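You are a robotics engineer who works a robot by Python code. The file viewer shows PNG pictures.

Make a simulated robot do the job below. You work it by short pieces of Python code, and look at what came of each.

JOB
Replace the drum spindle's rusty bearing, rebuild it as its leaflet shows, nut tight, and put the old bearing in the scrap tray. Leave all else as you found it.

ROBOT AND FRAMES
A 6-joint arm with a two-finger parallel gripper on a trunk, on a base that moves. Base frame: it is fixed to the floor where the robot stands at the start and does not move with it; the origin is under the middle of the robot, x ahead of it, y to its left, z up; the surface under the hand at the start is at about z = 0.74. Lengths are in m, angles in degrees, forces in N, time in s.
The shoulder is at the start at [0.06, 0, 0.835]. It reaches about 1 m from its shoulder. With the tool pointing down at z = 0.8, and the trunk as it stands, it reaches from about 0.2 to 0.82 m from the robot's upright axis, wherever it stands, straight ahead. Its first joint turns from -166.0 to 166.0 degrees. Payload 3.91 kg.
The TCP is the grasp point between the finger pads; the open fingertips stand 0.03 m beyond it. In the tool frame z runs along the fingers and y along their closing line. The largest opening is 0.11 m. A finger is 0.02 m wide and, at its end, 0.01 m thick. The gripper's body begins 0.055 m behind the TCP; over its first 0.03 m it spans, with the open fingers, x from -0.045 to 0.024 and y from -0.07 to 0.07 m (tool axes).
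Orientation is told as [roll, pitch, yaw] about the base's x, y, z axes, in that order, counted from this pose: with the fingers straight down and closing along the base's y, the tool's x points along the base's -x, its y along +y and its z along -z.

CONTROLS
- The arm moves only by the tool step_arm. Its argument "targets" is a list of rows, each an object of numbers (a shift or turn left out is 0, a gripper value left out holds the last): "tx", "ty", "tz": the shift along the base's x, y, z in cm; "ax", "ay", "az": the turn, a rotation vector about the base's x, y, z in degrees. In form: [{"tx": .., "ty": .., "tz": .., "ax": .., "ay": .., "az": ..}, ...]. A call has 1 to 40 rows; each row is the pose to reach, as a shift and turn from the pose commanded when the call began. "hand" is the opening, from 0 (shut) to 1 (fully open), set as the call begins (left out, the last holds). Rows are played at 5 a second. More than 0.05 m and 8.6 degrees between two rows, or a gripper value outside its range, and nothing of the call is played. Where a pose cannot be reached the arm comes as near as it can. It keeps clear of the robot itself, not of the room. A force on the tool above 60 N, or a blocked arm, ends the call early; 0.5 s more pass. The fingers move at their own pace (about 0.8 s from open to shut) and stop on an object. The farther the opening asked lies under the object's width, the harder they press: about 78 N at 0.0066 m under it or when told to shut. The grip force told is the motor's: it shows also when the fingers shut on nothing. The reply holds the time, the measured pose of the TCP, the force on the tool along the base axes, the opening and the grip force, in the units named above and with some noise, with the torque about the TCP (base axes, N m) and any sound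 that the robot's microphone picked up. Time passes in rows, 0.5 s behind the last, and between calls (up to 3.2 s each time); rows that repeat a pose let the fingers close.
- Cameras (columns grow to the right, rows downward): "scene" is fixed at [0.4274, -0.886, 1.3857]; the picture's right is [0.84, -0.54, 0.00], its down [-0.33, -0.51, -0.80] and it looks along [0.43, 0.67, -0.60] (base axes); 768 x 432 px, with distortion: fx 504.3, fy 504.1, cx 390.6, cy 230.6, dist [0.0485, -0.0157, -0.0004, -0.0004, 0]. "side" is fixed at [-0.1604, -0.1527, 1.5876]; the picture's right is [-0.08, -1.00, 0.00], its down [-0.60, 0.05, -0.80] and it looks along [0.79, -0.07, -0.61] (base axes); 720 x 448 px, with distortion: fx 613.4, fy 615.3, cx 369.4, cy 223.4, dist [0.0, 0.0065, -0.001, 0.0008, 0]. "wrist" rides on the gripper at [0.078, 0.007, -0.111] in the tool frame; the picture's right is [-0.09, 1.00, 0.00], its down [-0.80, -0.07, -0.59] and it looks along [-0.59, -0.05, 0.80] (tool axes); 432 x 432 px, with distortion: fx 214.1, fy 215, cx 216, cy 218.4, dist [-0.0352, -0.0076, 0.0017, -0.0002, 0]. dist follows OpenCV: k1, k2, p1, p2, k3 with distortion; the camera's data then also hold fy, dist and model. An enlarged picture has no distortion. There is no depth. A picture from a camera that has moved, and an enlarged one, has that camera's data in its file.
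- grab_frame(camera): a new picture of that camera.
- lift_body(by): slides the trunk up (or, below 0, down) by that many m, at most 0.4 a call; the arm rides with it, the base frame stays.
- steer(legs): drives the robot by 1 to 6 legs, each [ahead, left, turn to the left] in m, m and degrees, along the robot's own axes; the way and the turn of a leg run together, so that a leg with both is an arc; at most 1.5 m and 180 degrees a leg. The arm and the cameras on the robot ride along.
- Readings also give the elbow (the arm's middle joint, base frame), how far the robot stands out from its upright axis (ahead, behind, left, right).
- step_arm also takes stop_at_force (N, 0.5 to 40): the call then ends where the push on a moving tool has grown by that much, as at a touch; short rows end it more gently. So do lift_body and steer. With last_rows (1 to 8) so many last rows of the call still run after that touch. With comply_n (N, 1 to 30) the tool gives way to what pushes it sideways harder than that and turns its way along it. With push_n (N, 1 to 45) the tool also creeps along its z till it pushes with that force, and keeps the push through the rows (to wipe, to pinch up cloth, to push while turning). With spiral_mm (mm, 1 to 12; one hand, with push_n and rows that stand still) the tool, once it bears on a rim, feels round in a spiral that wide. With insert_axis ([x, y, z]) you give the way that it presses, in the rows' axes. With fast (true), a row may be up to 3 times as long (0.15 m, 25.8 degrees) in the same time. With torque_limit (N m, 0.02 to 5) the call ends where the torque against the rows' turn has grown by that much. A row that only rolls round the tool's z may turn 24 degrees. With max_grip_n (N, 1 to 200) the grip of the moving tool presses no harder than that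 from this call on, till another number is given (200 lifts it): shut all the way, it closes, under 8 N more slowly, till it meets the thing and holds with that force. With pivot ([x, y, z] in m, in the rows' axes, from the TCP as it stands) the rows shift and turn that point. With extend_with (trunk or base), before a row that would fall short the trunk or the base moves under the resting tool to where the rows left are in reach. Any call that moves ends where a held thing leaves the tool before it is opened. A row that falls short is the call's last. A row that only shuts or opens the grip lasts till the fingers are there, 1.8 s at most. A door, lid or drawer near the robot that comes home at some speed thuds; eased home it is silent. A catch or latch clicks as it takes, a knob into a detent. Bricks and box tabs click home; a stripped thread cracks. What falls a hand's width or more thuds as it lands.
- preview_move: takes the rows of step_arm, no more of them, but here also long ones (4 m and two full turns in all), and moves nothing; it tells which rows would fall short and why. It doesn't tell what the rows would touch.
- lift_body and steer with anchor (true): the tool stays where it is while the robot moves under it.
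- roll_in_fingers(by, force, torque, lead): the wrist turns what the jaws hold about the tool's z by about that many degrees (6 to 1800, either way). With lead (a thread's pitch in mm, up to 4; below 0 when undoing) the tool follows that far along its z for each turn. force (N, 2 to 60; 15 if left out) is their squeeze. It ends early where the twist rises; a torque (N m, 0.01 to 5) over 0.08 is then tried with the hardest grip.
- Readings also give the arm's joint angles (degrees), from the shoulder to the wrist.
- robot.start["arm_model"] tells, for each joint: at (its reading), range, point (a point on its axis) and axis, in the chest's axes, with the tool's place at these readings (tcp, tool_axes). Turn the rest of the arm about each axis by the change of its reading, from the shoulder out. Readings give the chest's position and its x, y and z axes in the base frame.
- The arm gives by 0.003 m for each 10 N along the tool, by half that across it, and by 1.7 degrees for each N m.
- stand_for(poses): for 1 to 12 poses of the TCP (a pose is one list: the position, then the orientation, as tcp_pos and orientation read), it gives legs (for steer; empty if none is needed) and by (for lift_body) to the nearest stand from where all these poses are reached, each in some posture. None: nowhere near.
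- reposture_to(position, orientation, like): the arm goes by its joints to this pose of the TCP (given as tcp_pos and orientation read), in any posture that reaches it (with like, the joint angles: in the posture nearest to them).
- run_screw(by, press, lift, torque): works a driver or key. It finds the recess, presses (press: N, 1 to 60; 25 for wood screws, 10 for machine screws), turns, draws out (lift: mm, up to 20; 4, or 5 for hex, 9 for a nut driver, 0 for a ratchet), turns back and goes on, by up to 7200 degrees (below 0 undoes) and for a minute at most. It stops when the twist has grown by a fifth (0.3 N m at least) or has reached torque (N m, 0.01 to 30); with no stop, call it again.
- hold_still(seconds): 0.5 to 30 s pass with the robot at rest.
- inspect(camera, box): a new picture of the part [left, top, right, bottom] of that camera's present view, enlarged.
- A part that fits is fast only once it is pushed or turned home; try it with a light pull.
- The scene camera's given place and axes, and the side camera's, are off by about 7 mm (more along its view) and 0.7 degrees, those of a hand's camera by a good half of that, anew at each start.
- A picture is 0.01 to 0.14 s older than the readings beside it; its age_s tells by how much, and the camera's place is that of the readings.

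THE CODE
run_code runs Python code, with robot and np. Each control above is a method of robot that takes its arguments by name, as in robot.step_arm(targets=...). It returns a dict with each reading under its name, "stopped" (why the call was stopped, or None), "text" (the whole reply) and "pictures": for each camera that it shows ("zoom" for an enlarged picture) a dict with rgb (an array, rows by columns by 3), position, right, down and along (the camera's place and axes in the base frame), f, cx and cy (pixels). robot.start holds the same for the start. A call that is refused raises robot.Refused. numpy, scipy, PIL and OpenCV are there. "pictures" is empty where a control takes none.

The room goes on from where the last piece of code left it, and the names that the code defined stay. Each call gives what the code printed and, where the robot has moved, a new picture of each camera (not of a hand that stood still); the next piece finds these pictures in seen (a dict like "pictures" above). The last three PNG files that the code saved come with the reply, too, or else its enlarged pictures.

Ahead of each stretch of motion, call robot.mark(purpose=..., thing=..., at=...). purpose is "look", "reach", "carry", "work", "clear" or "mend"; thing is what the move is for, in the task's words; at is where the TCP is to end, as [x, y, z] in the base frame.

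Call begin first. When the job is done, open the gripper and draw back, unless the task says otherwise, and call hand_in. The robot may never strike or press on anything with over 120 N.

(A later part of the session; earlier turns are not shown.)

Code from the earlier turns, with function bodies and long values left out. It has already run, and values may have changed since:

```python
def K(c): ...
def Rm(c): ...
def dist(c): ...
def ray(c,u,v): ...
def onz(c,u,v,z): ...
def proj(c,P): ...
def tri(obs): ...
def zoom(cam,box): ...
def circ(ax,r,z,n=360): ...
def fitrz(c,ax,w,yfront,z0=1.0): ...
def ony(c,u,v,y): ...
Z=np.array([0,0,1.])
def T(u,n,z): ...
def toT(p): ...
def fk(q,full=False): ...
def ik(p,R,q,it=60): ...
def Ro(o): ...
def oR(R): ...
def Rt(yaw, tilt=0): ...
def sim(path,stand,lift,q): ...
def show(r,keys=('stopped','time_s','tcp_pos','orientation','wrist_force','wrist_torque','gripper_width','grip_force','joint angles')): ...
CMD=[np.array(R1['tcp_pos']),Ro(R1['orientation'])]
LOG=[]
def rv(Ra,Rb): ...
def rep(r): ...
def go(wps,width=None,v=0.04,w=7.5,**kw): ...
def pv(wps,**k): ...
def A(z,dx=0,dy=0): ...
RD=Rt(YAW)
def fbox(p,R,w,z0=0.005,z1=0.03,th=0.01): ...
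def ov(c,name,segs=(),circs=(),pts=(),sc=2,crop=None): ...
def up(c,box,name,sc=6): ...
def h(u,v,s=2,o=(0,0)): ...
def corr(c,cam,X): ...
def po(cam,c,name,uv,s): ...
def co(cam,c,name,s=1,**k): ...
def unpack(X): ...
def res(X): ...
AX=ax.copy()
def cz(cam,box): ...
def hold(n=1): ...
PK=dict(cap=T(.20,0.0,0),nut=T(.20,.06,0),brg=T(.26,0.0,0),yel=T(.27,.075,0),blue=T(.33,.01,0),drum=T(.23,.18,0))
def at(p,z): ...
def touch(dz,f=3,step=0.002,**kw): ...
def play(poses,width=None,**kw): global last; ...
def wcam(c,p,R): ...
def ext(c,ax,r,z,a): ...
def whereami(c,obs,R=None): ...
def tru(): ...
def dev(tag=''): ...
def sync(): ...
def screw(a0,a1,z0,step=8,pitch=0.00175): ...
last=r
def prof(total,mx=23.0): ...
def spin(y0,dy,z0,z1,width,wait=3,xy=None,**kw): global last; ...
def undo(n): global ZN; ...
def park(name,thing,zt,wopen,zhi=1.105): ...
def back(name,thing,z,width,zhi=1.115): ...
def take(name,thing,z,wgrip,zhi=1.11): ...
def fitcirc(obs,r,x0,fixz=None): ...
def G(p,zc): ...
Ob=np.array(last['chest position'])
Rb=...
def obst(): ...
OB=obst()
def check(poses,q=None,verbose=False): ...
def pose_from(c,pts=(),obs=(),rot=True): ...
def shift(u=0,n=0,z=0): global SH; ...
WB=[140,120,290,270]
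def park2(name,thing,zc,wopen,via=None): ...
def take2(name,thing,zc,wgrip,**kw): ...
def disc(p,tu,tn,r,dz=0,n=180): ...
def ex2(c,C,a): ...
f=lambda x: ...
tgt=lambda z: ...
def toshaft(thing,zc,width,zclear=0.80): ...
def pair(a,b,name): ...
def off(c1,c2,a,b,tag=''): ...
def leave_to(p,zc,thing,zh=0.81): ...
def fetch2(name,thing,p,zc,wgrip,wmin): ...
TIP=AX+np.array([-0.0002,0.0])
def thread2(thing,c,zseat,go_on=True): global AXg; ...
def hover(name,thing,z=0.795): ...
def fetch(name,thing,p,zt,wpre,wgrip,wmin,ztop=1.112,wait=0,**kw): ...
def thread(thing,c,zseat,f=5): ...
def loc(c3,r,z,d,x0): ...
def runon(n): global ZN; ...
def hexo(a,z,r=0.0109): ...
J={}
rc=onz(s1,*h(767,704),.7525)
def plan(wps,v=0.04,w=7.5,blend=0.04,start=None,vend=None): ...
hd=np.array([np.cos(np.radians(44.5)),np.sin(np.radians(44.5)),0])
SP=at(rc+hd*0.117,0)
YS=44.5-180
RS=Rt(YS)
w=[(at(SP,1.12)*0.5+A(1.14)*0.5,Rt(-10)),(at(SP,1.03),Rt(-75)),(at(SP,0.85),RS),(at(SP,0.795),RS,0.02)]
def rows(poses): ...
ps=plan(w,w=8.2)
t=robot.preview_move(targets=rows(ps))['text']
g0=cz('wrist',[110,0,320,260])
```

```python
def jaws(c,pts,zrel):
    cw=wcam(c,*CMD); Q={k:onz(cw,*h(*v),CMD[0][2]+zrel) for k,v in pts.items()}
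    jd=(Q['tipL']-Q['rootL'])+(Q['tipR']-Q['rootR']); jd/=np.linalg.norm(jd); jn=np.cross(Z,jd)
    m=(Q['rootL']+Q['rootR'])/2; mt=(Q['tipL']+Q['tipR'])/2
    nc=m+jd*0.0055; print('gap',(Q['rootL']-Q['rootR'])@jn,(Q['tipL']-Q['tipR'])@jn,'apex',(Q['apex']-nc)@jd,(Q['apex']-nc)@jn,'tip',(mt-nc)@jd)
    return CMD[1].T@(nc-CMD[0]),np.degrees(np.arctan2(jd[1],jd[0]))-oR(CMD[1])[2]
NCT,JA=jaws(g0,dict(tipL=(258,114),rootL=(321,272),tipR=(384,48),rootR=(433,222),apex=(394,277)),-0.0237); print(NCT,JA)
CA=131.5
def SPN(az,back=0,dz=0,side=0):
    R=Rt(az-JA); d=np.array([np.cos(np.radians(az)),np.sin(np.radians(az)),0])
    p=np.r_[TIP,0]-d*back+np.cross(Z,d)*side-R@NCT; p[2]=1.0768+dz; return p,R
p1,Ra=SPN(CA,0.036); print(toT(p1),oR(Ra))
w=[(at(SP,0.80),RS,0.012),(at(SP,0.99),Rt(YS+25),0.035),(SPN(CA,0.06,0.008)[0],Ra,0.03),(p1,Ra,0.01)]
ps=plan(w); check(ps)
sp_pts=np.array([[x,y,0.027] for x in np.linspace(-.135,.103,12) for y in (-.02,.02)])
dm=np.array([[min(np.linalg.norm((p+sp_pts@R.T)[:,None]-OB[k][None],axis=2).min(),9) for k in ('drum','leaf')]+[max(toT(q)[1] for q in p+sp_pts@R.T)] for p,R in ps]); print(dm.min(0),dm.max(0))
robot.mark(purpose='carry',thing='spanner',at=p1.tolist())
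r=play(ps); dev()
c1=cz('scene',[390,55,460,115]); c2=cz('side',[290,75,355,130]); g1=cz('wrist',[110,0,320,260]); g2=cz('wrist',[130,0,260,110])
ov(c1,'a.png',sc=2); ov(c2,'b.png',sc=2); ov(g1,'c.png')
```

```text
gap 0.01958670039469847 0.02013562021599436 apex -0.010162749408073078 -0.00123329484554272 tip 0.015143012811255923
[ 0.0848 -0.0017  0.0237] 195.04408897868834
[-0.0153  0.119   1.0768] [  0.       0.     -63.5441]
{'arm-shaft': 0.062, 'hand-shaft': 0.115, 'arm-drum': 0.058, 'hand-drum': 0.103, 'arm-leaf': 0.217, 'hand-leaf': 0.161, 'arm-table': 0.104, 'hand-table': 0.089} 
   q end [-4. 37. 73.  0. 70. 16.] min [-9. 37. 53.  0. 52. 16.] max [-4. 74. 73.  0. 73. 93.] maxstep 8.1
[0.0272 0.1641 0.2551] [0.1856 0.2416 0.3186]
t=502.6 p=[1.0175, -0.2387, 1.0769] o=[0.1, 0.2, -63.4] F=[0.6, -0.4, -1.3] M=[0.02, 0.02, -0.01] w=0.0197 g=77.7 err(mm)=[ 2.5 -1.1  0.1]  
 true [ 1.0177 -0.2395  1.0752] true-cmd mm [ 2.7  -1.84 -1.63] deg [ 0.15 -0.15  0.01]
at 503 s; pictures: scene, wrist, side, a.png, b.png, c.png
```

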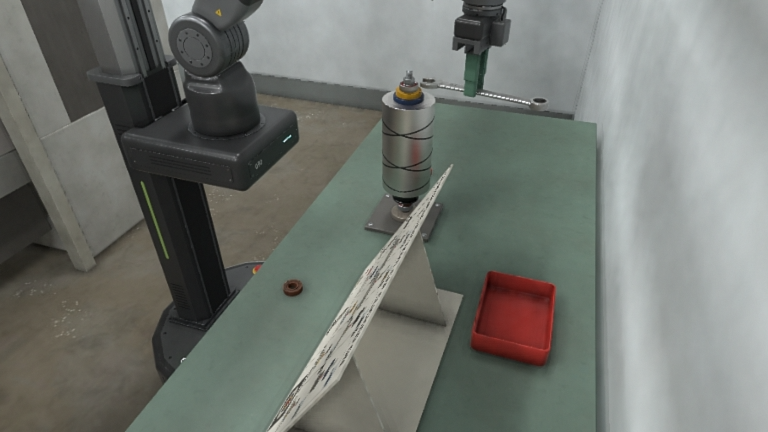

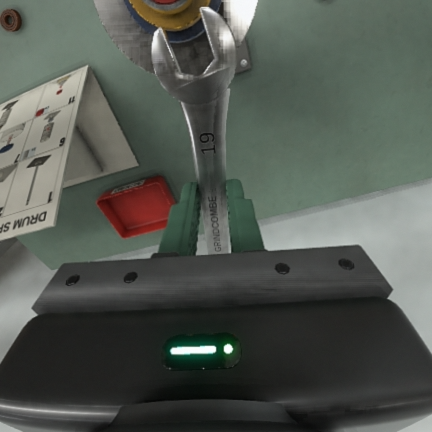

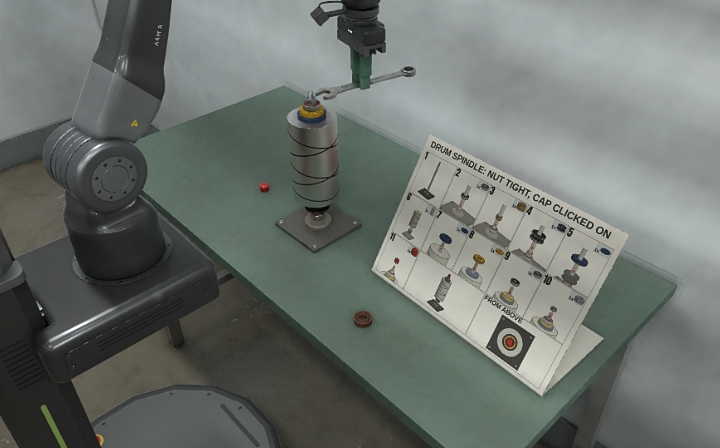

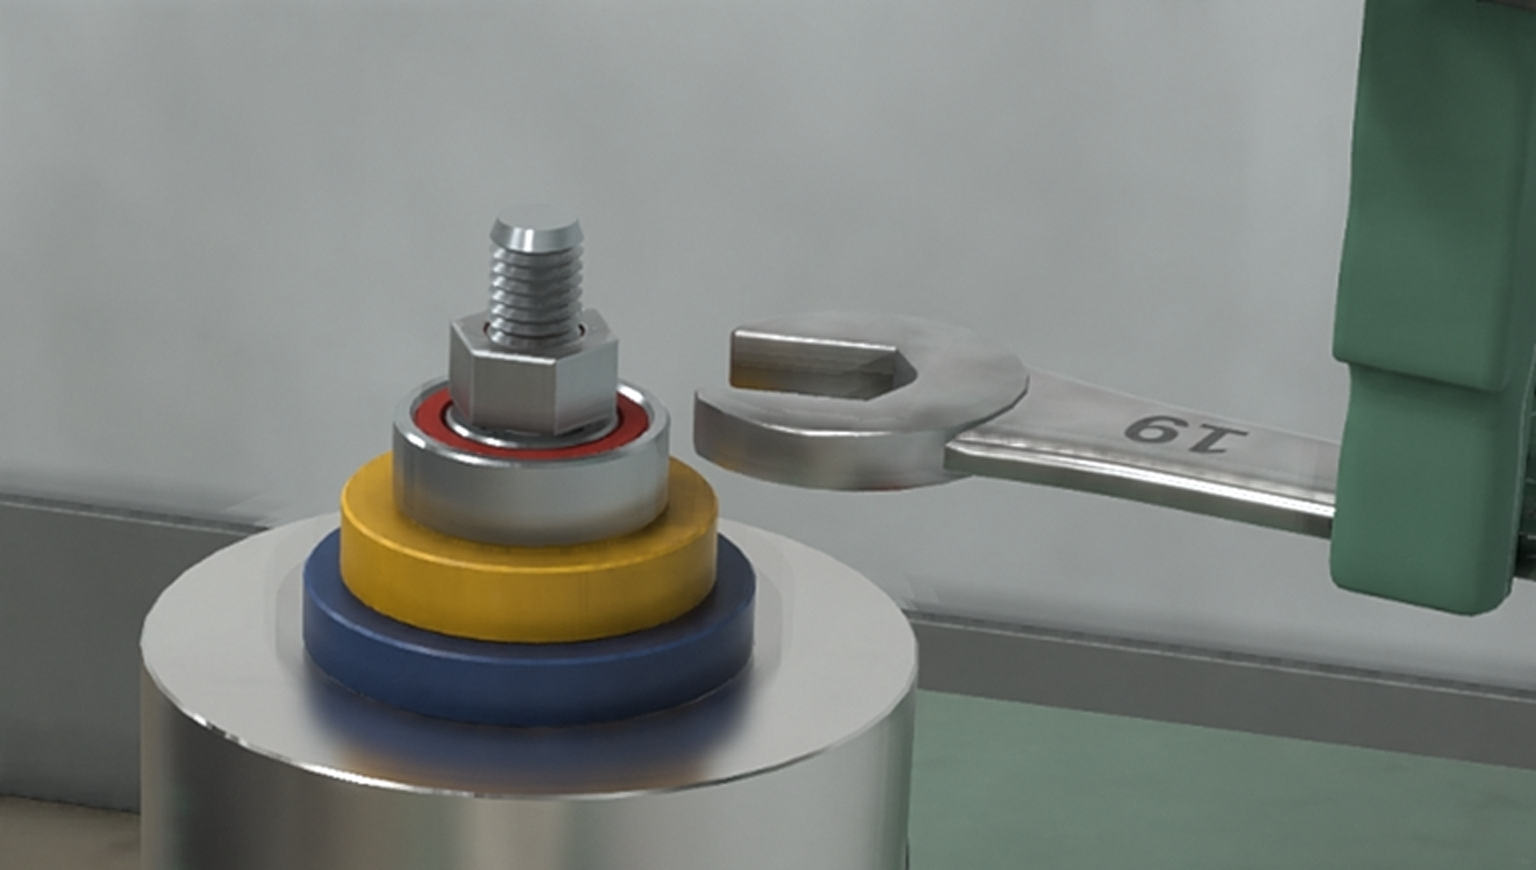

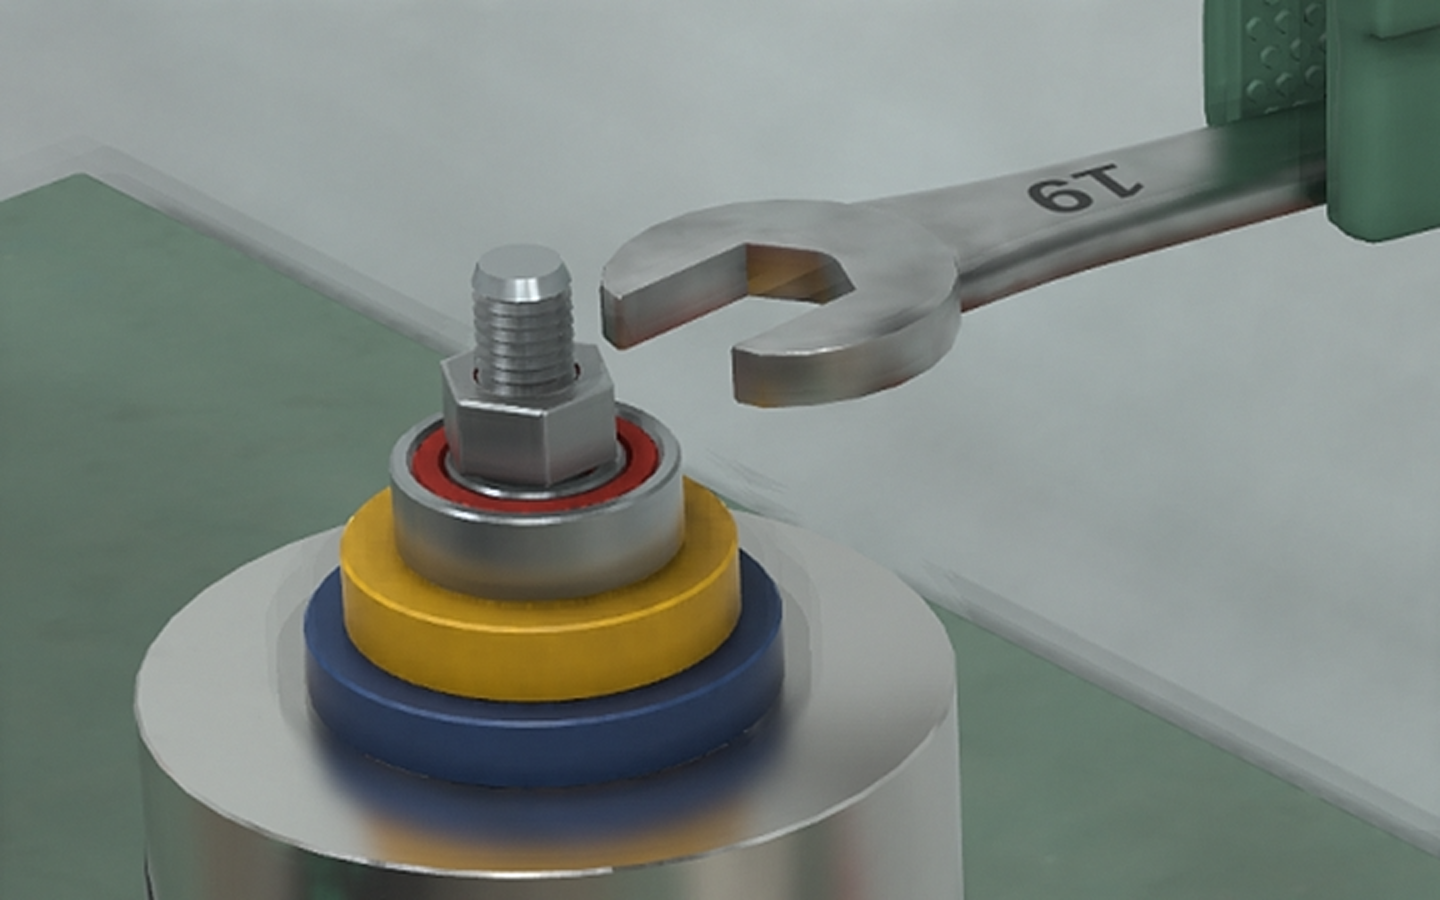

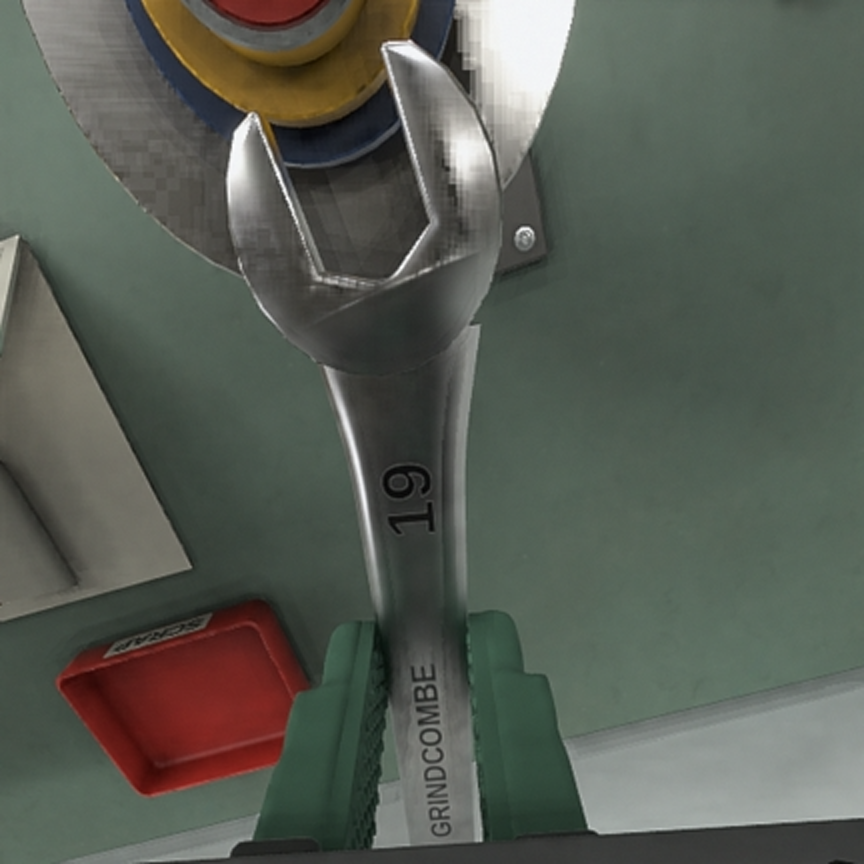

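```python
Q={}
for n,a,b in [('tipR',(735,331),(621,295)),('tipRb',(733,386),(624,350)),('rootR',(896,348),(747,244)),('tipL',(697,391),(735,349)),('rootL',(866,400),(855,290)),('n191',(470,350),(543,413)),('n251',(555,360),(614,388)),('n131',(450,321),(457,401)),('n11',(595,310),(595,344))]:
    Q[n],e=tri([(c1,*h(*a)),(c2,*h(*b))])
    d=np.array([np.cos(np.radians(CA)),np.sin(np.radians(CA)),0]); s_=np.cross(Z,d); q=Q[n]-np.r_[TIP,0]
    print(n,'along %.2f side %.2f z %.4f miss %.2f'%(q@d*1000,q@s_*1000,q[2],e[0]*1000))
ov(c1,'a.png',pts=[Q[k] for k in Q],sc=1)
```

```text
tipR along -23.70 side -9.45 z 1.0534 miss 0.08
tipRb along -23.73 side -9.48 z 1.0462 miss 0.01
rootR along -44.34 side -9.23 z 1.0533 miss 0.03
tipL along -23.50 side 11.02 z 1.0530 miss 0.16
rootL along -44.46 side 9.83 z 1.0534 miss 0.07
n191 along 5.94 side 9.37 z 1.0545 miss 0.08
n251 along -4.99 side 9.79 z 1.0543 miss 0.13
n131 along 10.94 side -0.27 z 1.0544 miss 0.20
n11 along -8.08 side 3.11 z 1.0577 miss 1.04
at 503 s; pictures: a.png
```

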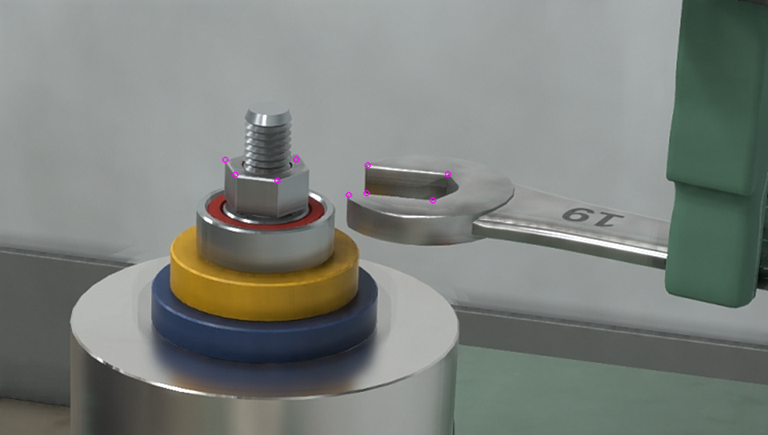

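```python
CMD[0]=CMD[0]-d*0.0029+s_*0.00015
CA=130.3
robot.mark(purpose='work',thing='nut',at=SPN(CA,0.001,-0.0004)[0].tolist())
r=go([SPN(CA,0.026,-0.0004)+(0.005,),SPN(CA,0.001,-0.0004)+(0.004,)],stop_at_force=7)
c1=cz('scene',[390,55,460,115]); c2=cz('side',[290,75,355,130]); g2=cz('wrist',[130,0,260,110])
```

```text
t=504.5 p=[1.0021, -0.227, 1.0766] o=[0.4, -0.1, -65.0] F=[0.5, 0.8, -0.6] M=[0.03, 0.01, -0.09] w=0.0197 g=77.8 err(mm)=[-0.4 -0.2  0.2] STOP:stopped in row 7: the force on the tool changed by as much as was asked; the commanded pose now lies on the row's line, as far along as the tool got
at 505 s; pictures: scene, wrist, side, 542_zoom.png, 543_zoom.png, 544_zoom.png
```

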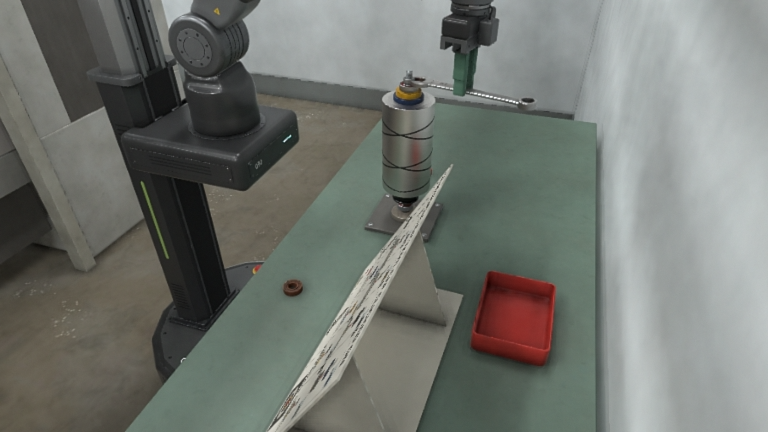

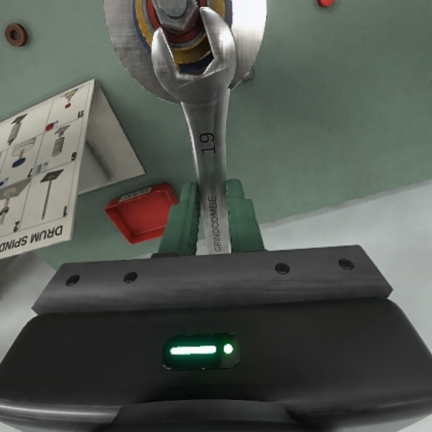

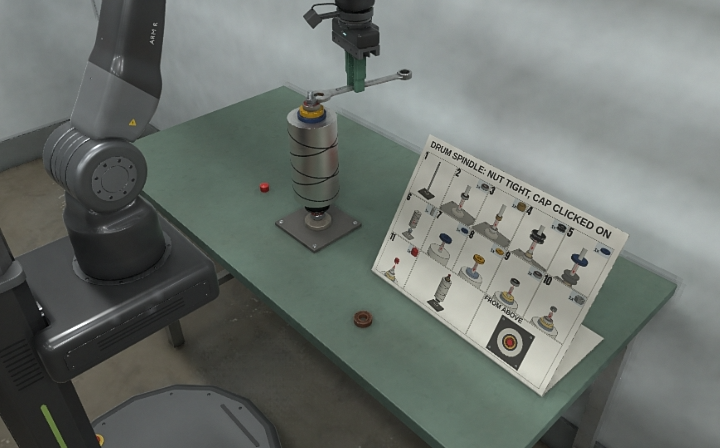

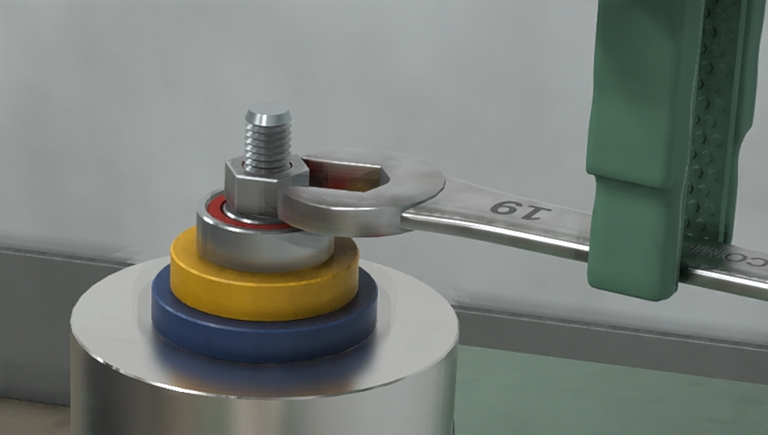

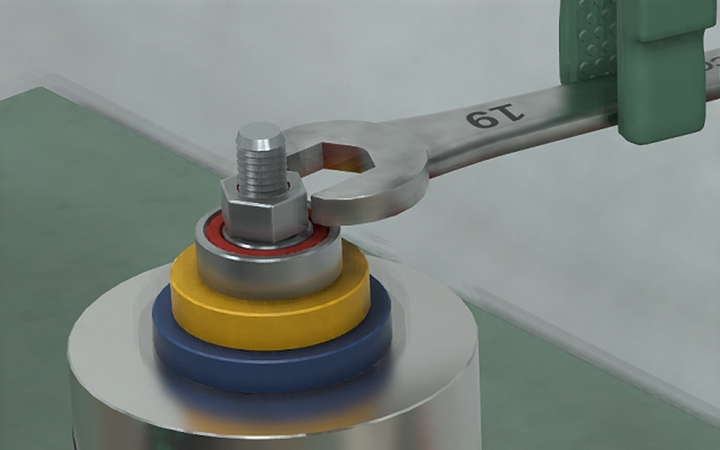

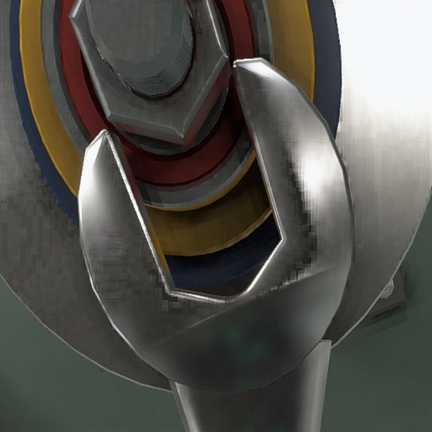

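```python
cw=wcam(g2,*CMD); d=np.array([np.cos(np.radians(CA)),np.sin(np.radians(CA)),0]); s_=np.cross(Z,d)
Wp={}
for n,uv,zq in [('tipL',(105,130),1.053),('rootL',(172,290),1.053),('tipR',(234,62),1.053),('rootR',(283,238),1.053),('nL',(107,118),1.0544),('nL2',(69,15),1.0544),('nR',(229,62),1.0544),('nC',(185,141),1.0544)]:
    q=onz(cw,*uv,zq)-np.r_[TIP,0]; Wp[n]=np.array([q@d,q@s_])*1000; print(n,np.round(Wp[n],2))
ds=((Wp['nL'][1]+Wp['nR'][1])-(Wp['tipL'][1]+Wp['tipR'][1]))/2; print('need side',ds)
da=lambda a,b: np.degrees(np.arctan2(*(Wp[a]-Wp[b])[::-1])); print('angles jawL,jawR,nutL',da('tipL','rootL'),da('tipR','rootR'),da('nL2','nL'),da('nL','nR')-90)
```

```text
tipL [-4.67 10.57]
rootL [-25.65   9.86]
tipR [ -4.69 -10.05]
rootR [-25.58  -9.69]
nL [-3.88  9.46]
nL2 [6.94 9.24]
nR [-4.69 -9.38]
nC [-10.02  -0.08]
need side -0.22139892940844597
angles jawL,jawR,nutL 1.9372819006118882 -0.995071998750138 -1.1665458787074814 -2.4692301005916732
at 505 s; pictures: none, as the robot has not moved
```

```python
CMD[0]=CMD[0]+s_*0.0005
CA=128.9
b0=(np.r_[TIP,0]-(CMD[0]+CMD[1]@NCT))@d; print(b0)
r=go([SPN(CA,b0-0.001,-0.0004)+(0.002,),SPN(CA,0.001,-0.0004)+(0.003,)],stop_at_force=10)
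c1=cz('scene',[390,55,460,115]); c2=cz('side',[290,75,355,130]); g2=cz('wrist',[130,0,260,110])
```

```text
0.020060348010864804
t=506.6 p=[0.99, -0.2132, 1.0754] o=[0.1, 0.0, -66.1] F=[2.2, 0.1, -1.2] M=[0.09, -0.02, -0.14] w=0.0197 g=78.1 err(mm)=[ 1.7 -0.1 -1. ]
at 507 s; pictures: scene, wrist, side, 547_zoom.png, 548_zoom.png, 549_zoom.png
```

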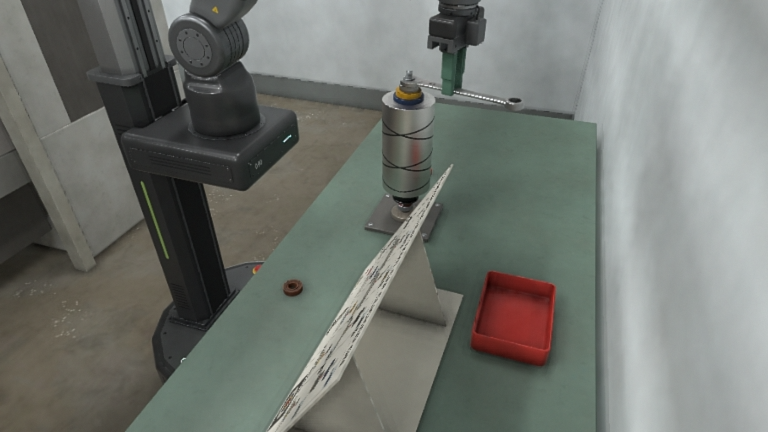

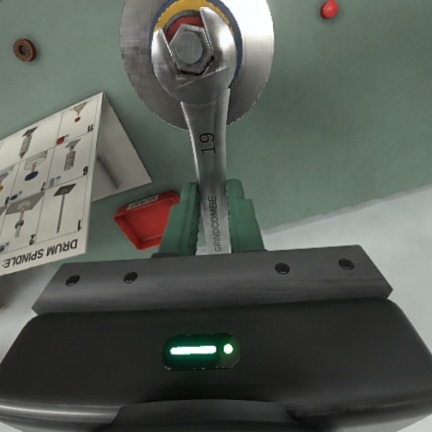

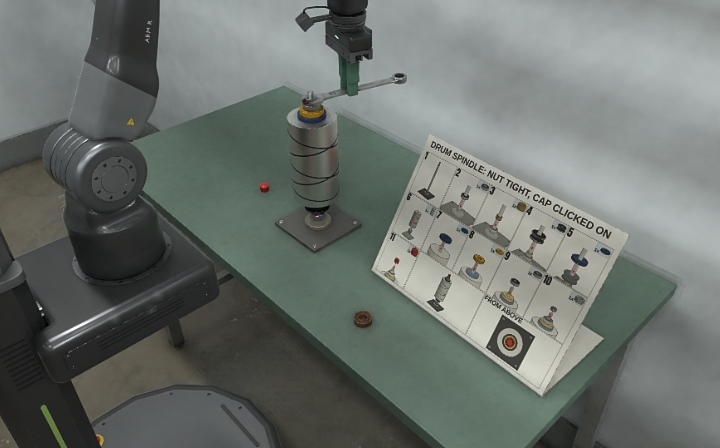

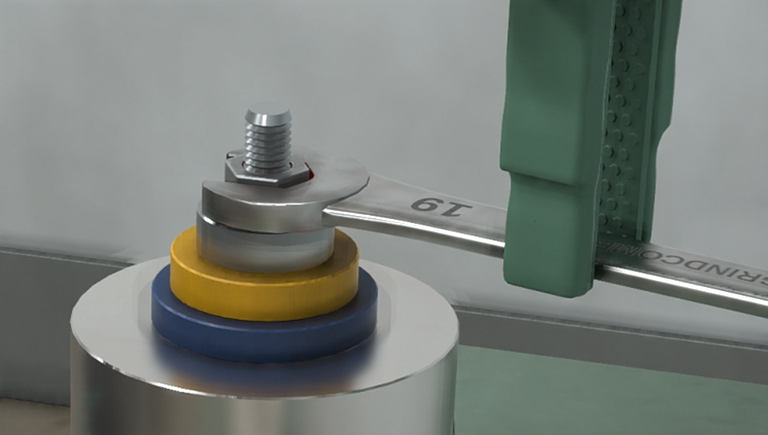

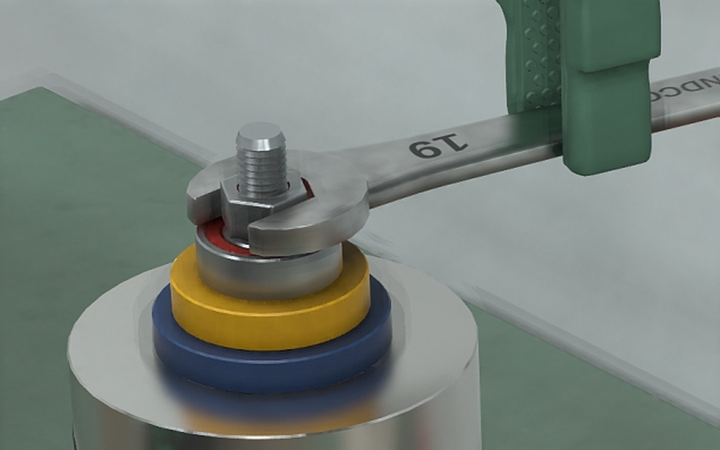

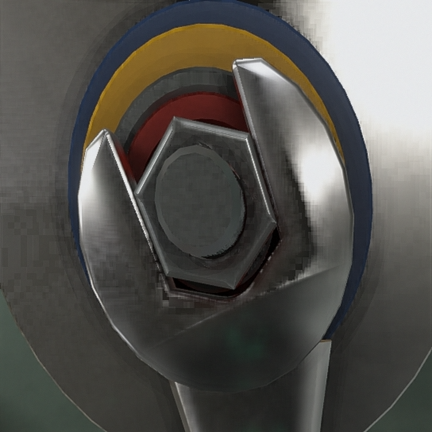

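```python
def tq(r):
    F=np.array(r['wrist_force']); a=np.array(r['tcp_pos'])-np.r_[TIP,0]; return r['wrist_torque'][2]+a[0]*F[1]-a[1]*F[0]
print('tq0',tq(last))
r=play([SPN(a,0.001,-0.0004) for a in np.linspace(CA,CA-12,7)[1:]]); AZ=CA-12; print('torque',tq(r))
g2=cz('wrist',[130,0,260,110])
```

```text
tq0 0.03481905930623233
t=508.2 p=[0.9856, -0.2145, 1.0748] o=[1.7, -0.2, -73.9] F=[34.2, 12.6, -2.7] M=[0.34, -0.65, 2.02] w=0.0208 g=78.3 err(mm)=[14.2  4.5 -1.6]  
torque 5.1488134849542275
at 508 s; pictures: scene, wrist, side, 552_zoom.png
```

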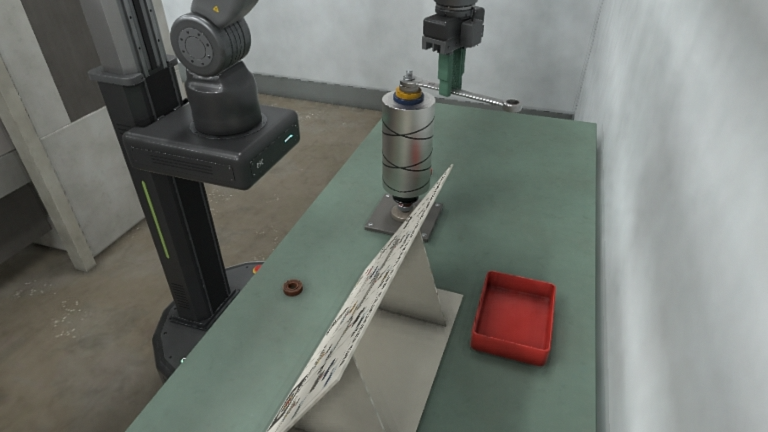

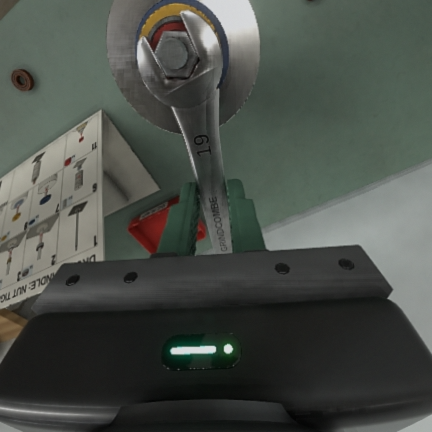

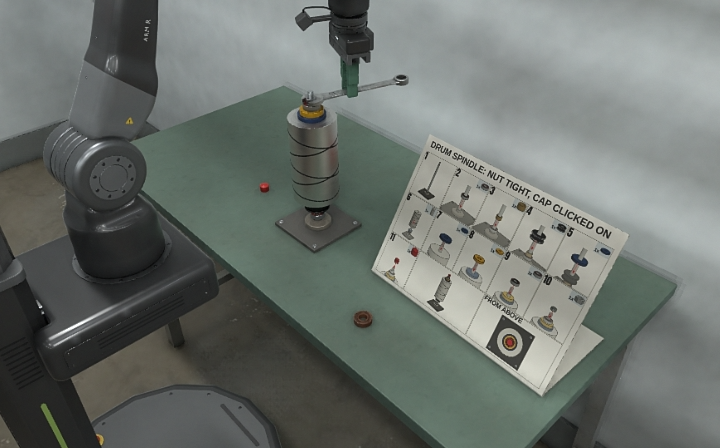

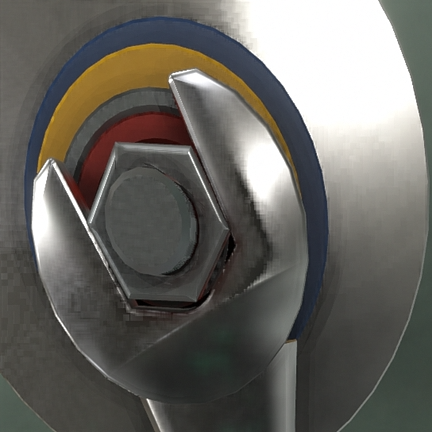

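```python
import inspect as _i
p,R=SPN(126.5,0.001,-0.0004)
robot.mark(purpose='work',thing='nut (ease the spanner off its load)',at=p.tolist())
poses=[SPN(a,0.001,-0.0004) for a in (119,121.5,124,125.7,126.5)]
r=play(poses); print(tq(r)); dev()
c=cz('wrist',[100,100,330,330])
```

```text
t=509.5 p=[0.9866, -0.2142, 1.0763] o=[0.7, 0.2, -68.8] F=[5.3, 2.9, -4.3] M=[0.02, -0.29, -0.13] w=0.0195 g=77.8 err(mm)=[ 1.6  0.4 -0.1]  
0.38822413026585606
 true [ 0.9867 -0.2157  1.0753] true-cmd mm [ 1.71 -1.15 -1.11] deg [ 0.28 -0.69 -0.21]
at 509 s; pictures: scene, wrist, side, 556_zoom.png
```

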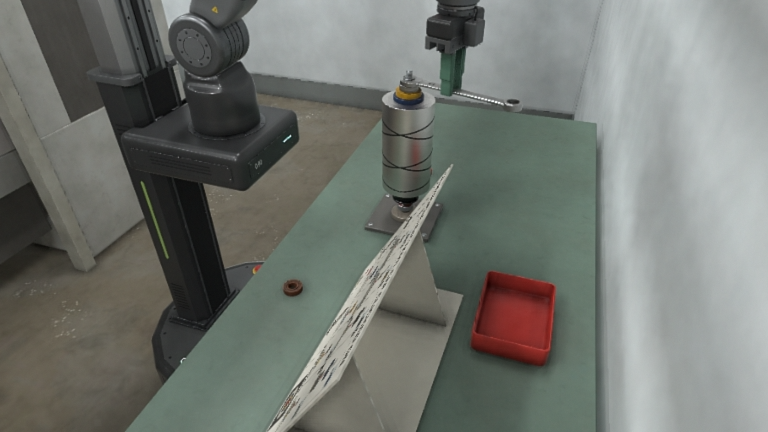

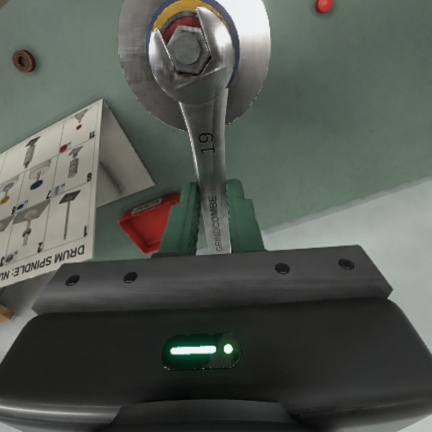

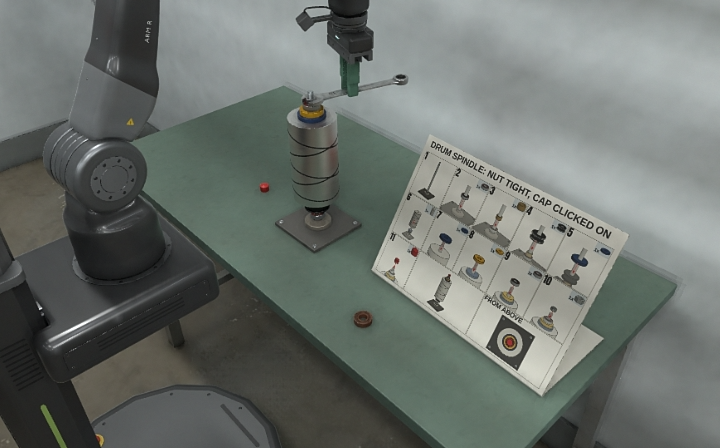

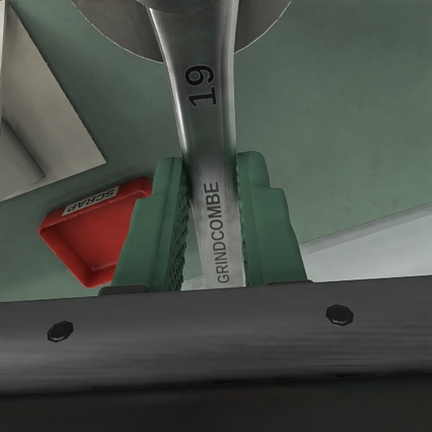

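```python
c=cz('wrist',[140,0,260,120]); c2=cz('side',[285,50,425,130]); c3=cz('scene',[385,45,535,125])
print(c['rgb'].shape)
```

```text
(432, 432, 3)
at 509 s; pictures: 558_zoom.png, 559_zoom.png, 560_zoom.png
```

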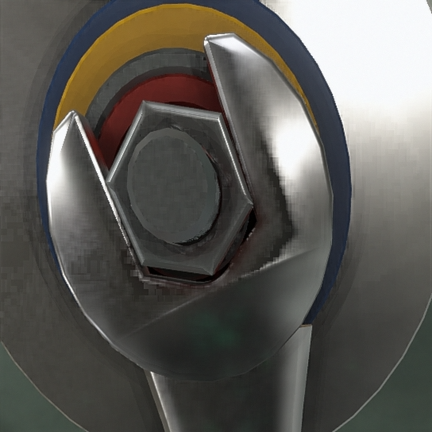

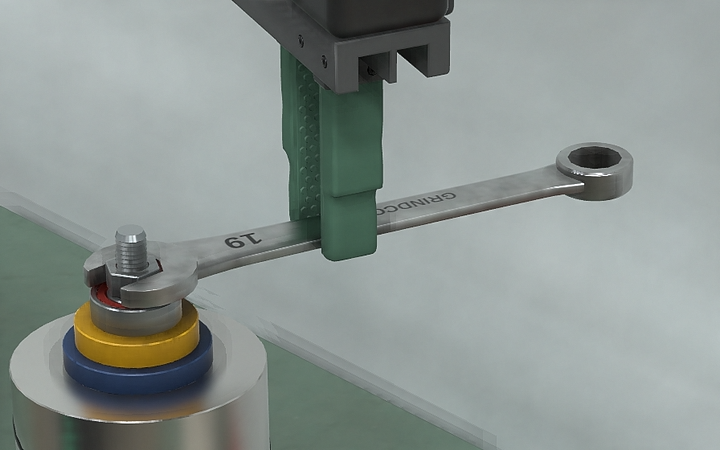

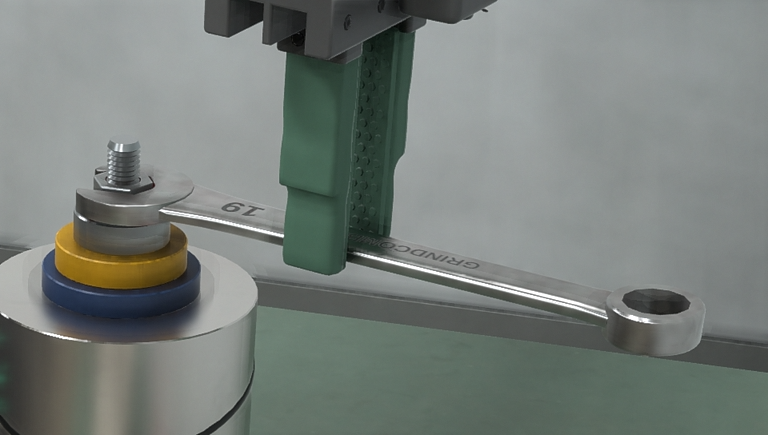

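```python
cw=wcam(c,*CMD)
zt=1.0535
Q={k:onz(cw,*v,zt) for k,v in dict(rootL=(146,272),tipL=(76,113),rootR=(254,215),tipR=(206,40),n1=(142,102),n2=(221,113),n3=(252,203),n4=(213,274),n5=(144,265),n6=(107,176)).items()}
for a,b in (('rootL','tipL'),('rootR','tipR'),('n5','n6'),('n3','n2')):
    d=Q[b]-Q[a]; print(a,b,np.degrees(np.arctan2(d[1],d[0])),np.linalg.norm(d))
print(np.mean([Q['n%d'%i] for i in range(1,7)],0),TIP)
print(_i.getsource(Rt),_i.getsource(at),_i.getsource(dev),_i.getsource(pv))
print(oR(RS))
for r_ in LOG[-22:]: print(r_['time_s'],r_['tcp_pos'],r_['orientation'],r_['wrist_force'],r_['gripper_width'])
```

```text
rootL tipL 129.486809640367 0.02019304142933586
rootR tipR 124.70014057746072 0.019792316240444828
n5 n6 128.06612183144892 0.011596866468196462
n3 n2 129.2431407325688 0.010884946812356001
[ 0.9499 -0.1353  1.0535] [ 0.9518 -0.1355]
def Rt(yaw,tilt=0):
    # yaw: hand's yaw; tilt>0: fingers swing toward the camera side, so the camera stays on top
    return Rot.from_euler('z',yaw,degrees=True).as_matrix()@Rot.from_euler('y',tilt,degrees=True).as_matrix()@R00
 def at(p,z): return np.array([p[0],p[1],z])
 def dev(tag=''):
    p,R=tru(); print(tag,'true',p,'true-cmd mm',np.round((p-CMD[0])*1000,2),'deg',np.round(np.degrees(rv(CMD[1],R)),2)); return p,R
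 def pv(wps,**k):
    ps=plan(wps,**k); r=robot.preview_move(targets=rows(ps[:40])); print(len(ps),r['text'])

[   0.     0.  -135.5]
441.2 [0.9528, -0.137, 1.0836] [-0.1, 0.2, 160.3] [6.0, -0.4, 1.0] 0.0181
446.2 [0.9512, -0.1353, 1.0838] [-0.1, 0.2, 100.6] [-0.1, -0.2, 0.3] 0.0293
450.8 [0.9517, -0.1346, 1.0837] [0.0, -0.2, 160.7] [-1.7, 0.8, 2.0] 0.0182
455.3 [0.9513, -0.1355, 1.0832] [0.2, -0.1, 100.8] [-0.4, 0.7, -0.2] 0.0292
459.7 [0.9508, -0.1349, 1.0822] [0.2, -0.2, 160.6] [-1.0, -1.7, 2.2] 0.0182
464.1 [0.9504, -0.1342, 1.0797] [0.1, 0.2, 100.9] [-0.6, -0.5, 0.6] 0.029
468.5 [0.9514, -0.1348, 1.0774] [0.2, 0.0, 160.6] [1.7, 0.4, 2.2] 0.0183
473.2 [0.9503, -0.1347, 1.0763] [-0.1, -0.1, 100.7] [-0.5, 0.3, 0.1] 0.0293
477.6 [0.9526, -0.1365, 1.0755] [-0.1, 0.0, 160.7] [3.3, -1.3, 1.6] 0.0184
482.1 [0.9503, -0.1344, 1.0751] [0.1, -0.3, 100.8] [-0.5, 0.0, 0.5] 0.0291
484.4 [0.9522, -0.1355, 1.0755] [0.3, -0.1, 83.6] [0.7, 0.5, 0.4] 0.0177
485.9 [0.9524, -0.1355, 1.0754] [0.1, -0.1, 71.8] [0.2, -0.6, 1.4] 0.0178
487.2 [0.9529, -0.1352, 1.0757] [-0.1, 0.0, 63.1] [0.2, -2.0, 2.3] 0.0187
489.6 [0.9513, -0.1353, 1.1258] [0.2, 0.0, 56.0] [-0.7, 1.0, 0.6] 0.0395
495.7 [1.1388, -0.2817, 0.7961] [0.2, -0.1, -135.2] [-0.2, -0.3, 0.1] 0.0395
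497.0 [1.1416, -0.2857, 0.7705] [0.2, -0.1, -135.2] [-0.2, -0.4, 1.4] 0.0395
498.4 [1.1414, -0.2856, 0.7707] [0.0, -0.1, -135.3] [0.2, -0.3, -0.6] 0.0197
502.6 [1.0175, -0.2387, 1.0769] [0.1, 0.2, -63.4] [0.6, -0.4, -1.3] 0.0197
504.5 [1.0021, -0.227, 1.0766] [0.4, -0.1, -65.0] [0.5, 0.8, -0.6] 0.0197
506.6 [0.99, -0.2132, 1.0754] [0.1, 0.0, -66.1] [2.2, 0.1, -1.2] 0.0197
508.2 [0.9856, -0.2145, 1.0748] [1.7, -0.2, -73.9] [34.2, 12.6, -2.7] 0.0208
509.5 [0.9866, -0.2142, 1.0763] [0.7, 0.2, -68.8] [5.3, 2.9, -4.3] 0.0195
at 509 s; pictures: none, as the robot has not moved
```

```python
d=np.array([np.cos(np.radians(128)),np.sin(np.radians(128)),0])
p0=CMD[0]+np.array([0.0008,0.0004,0.0004]); R0=CMD[1].copy()
wps=[(p0-d*0.024,R0,0.007),(p0-d*0.06+Z*0.004,R0,0.025),(at(SP,0.99),Rt(YS+25)),(at(SP,0.81),RS),(at(SP,0.776),RS,0.012)]
ps=plan(wps); print(len(ps)); check(ps)
# spanner clearance to the spindle
sp=np.array([[x,y,0.0237+z] for x in np.linspace(-0.135,0.103,12) for y in (-0.02,0.02) for z in (-.005,.005)])
for p,R in ps:
    W=p+sp@R.T; rr=np.linalg.norm(W[:,:2]-AX[:2],axis=1); print(np.round(p,3),round(rr.min(),3),round(W[:,2].min(),3))
```

```text
20
{'arm-shaft': 0.062, 'hand-shaft': 0.089, 'arm-drum': 0.059, 'hand-drum': 0.101, 'arm-leaf': 0.212, 'hand-leaf': 0.154, 'arm-table': 0.105, 'hand-table': 0.09} 
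   q end [-9. 74. 54.  0. 52. 93.] min [-9. 33. 53.  0. 52. 20.] max [-3. 74. 80.  0. 72. 93.] maxstep 8.5
[ 0.986 -0.216  1.076] 0.019 1.048
[ 0.99  -0.221  1.077] 0.018 1.048
[ 0.995 -0.226  1.077] 0.014 1.048
[ 1.    -0.232  1.077] 0.012 1.048
[ 1.01  -0.245  1.079] 0.021 1.05
[ 1.026 -0.26   1.076] 0.04 1.047
[ 1.046 -0.266  1.063] 0.062 1.034
[ 1.066 -0.27   1.047] 0.09 1.019
[ 1.087 -0.274  1.031] 0.122 1.003
[ 1.107 -0.278  1.016] 0.155 0.987
[ 1.127 -0.282  1.   ] 0.189 0.971
[ 1.139 -0.284  0.974] 0.21 0.945
[ 1.14  -0.284  0.937] 0.216 0.908
[ 1.14  -0.284  0.898] 0.219 0.869
[ 1.14  -0.284  0.859] 0.22 0.83
[ 1.14  -0.284  0.823] 0.219 0.794
[ 1.14  -0.284  0.801] 0.218 0.773
[ 1.14  -0.284  0.79 ] 0.218 0.761
[ 1.14  -0.284  0.78 ] 0.218 0.751
[ 1.14  -0.284  0.776] 0.218 0.747
at 509 s; pictures: none, as the robot has not moved
```

```python
robot.mark(purpose='carry',thing='spanner',at=at(SP,0.771).tolist())
r=play(ps)
if not r['stopped']:
    r=touch(-0.007,f=3,step=0.0015)
dev()
c=cz('wrist',[100,0,330,260])
```

```text
t=513.9 p=[1.1416, -0.2845, 0.7748] o=[-0.2, 0.0, -135.3] F=[-1.2, 0.2, -2.0] M=[0.01, 0.0, -0.02] w=0.0191 g=77.9 err(mm)=[ 1.2 -0.3 -1.2]  
t=515.6 p=[1.1405, -0.2836, 0.7699] o=[-0.1, 0.0, -135.3] F=[-0.2, -0.8, 1.0] M=[-0.17, 0.13, -0.06] w=0.0191 g=77.5 err(mm)=[ 0.1  0.6 -0. ] STOP:stopped in row 5: the force on the tool changed by as much as was asked; the commanded pose now lies on the row's line, as far along as the tool got 
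 true [ 1.1395 -0.2846  0.7712] true-cmd mm [-0.93 -0.33  1.3 ] deg [-0.14 -0.01  0.32]
at 516 s; pictures: scene, wrist, side, 564_zoom.png
```

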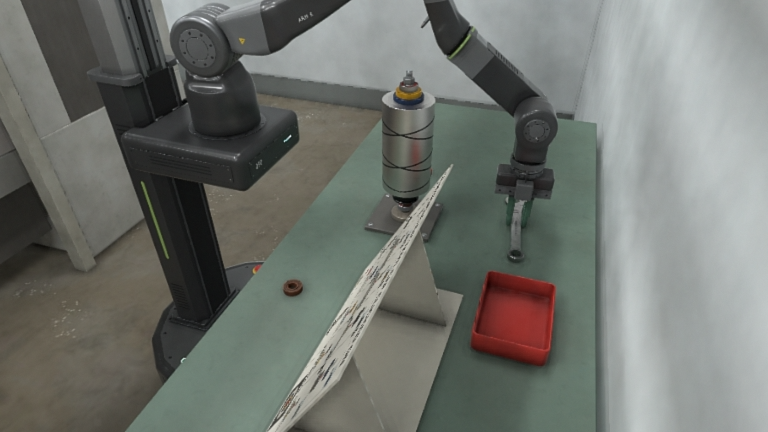

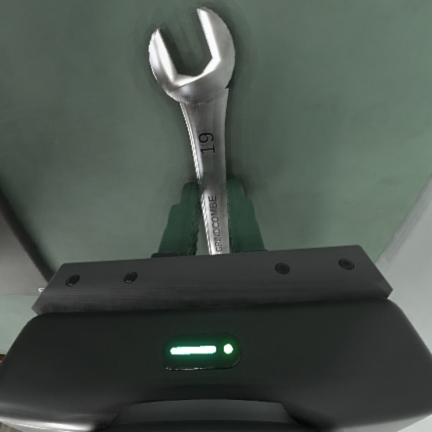

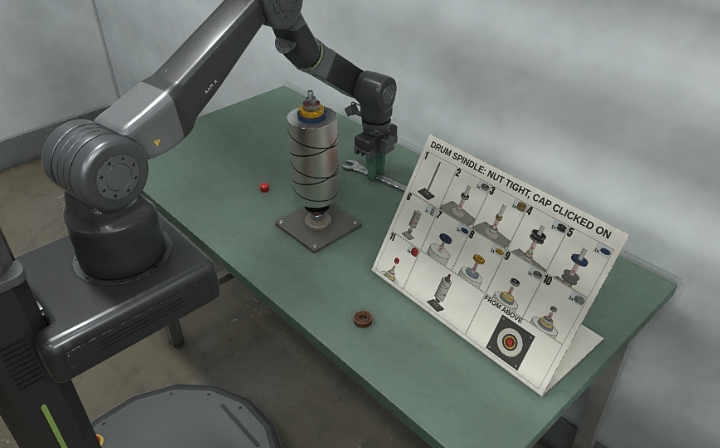

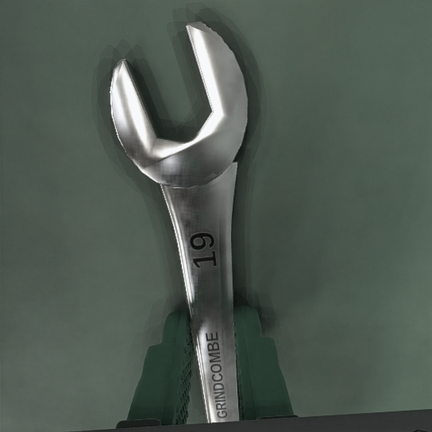

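```python
pc=PK['cap']
wps=[(at(SP,0.80),RS,0.02),(at(SP,0.93),Rt(YS+20)),(np.array([1.135,-0.15,0.97]),Rt(-70)),(at(pc,0.92),Rt(-15)),(at(pc,0.825),RD),(at(pc,0.795),RD,0.02)]
ps=plan(wps); print(len(ps)); check(ps)
a=cz('side',[245,170,285,205]); b=cz('side',[288,80,332,120])
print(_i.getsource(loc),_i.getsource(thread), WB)
```

```text
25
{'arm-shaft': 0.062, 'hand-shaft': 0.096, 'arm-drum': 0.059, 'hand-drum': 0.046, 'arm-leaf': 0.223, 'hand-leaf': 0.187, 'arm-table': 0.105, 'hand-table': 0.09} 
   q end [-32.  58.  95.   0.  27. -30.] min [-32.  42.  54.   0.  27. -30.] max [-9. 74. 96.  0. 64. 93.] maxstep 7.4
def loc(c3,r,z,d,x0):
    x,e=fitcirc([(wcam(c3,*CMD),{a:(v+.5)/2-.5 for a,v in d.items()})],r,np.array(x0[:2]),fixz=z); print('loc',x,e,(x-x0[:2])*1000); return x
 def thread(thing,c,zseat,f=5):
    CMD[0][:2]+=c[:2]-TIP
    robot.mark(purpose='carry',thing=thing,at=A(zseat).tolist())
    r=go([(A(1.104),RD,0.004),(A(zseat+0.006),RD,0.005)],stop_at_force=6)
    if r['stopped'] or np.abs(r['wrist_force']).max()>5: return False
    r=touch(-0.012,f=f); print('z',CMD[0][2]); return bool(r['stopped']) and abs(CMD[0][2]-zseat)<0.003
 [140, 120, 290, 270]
at 516 s; pictures: 566_zoom.png, 567_zoom.png
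```

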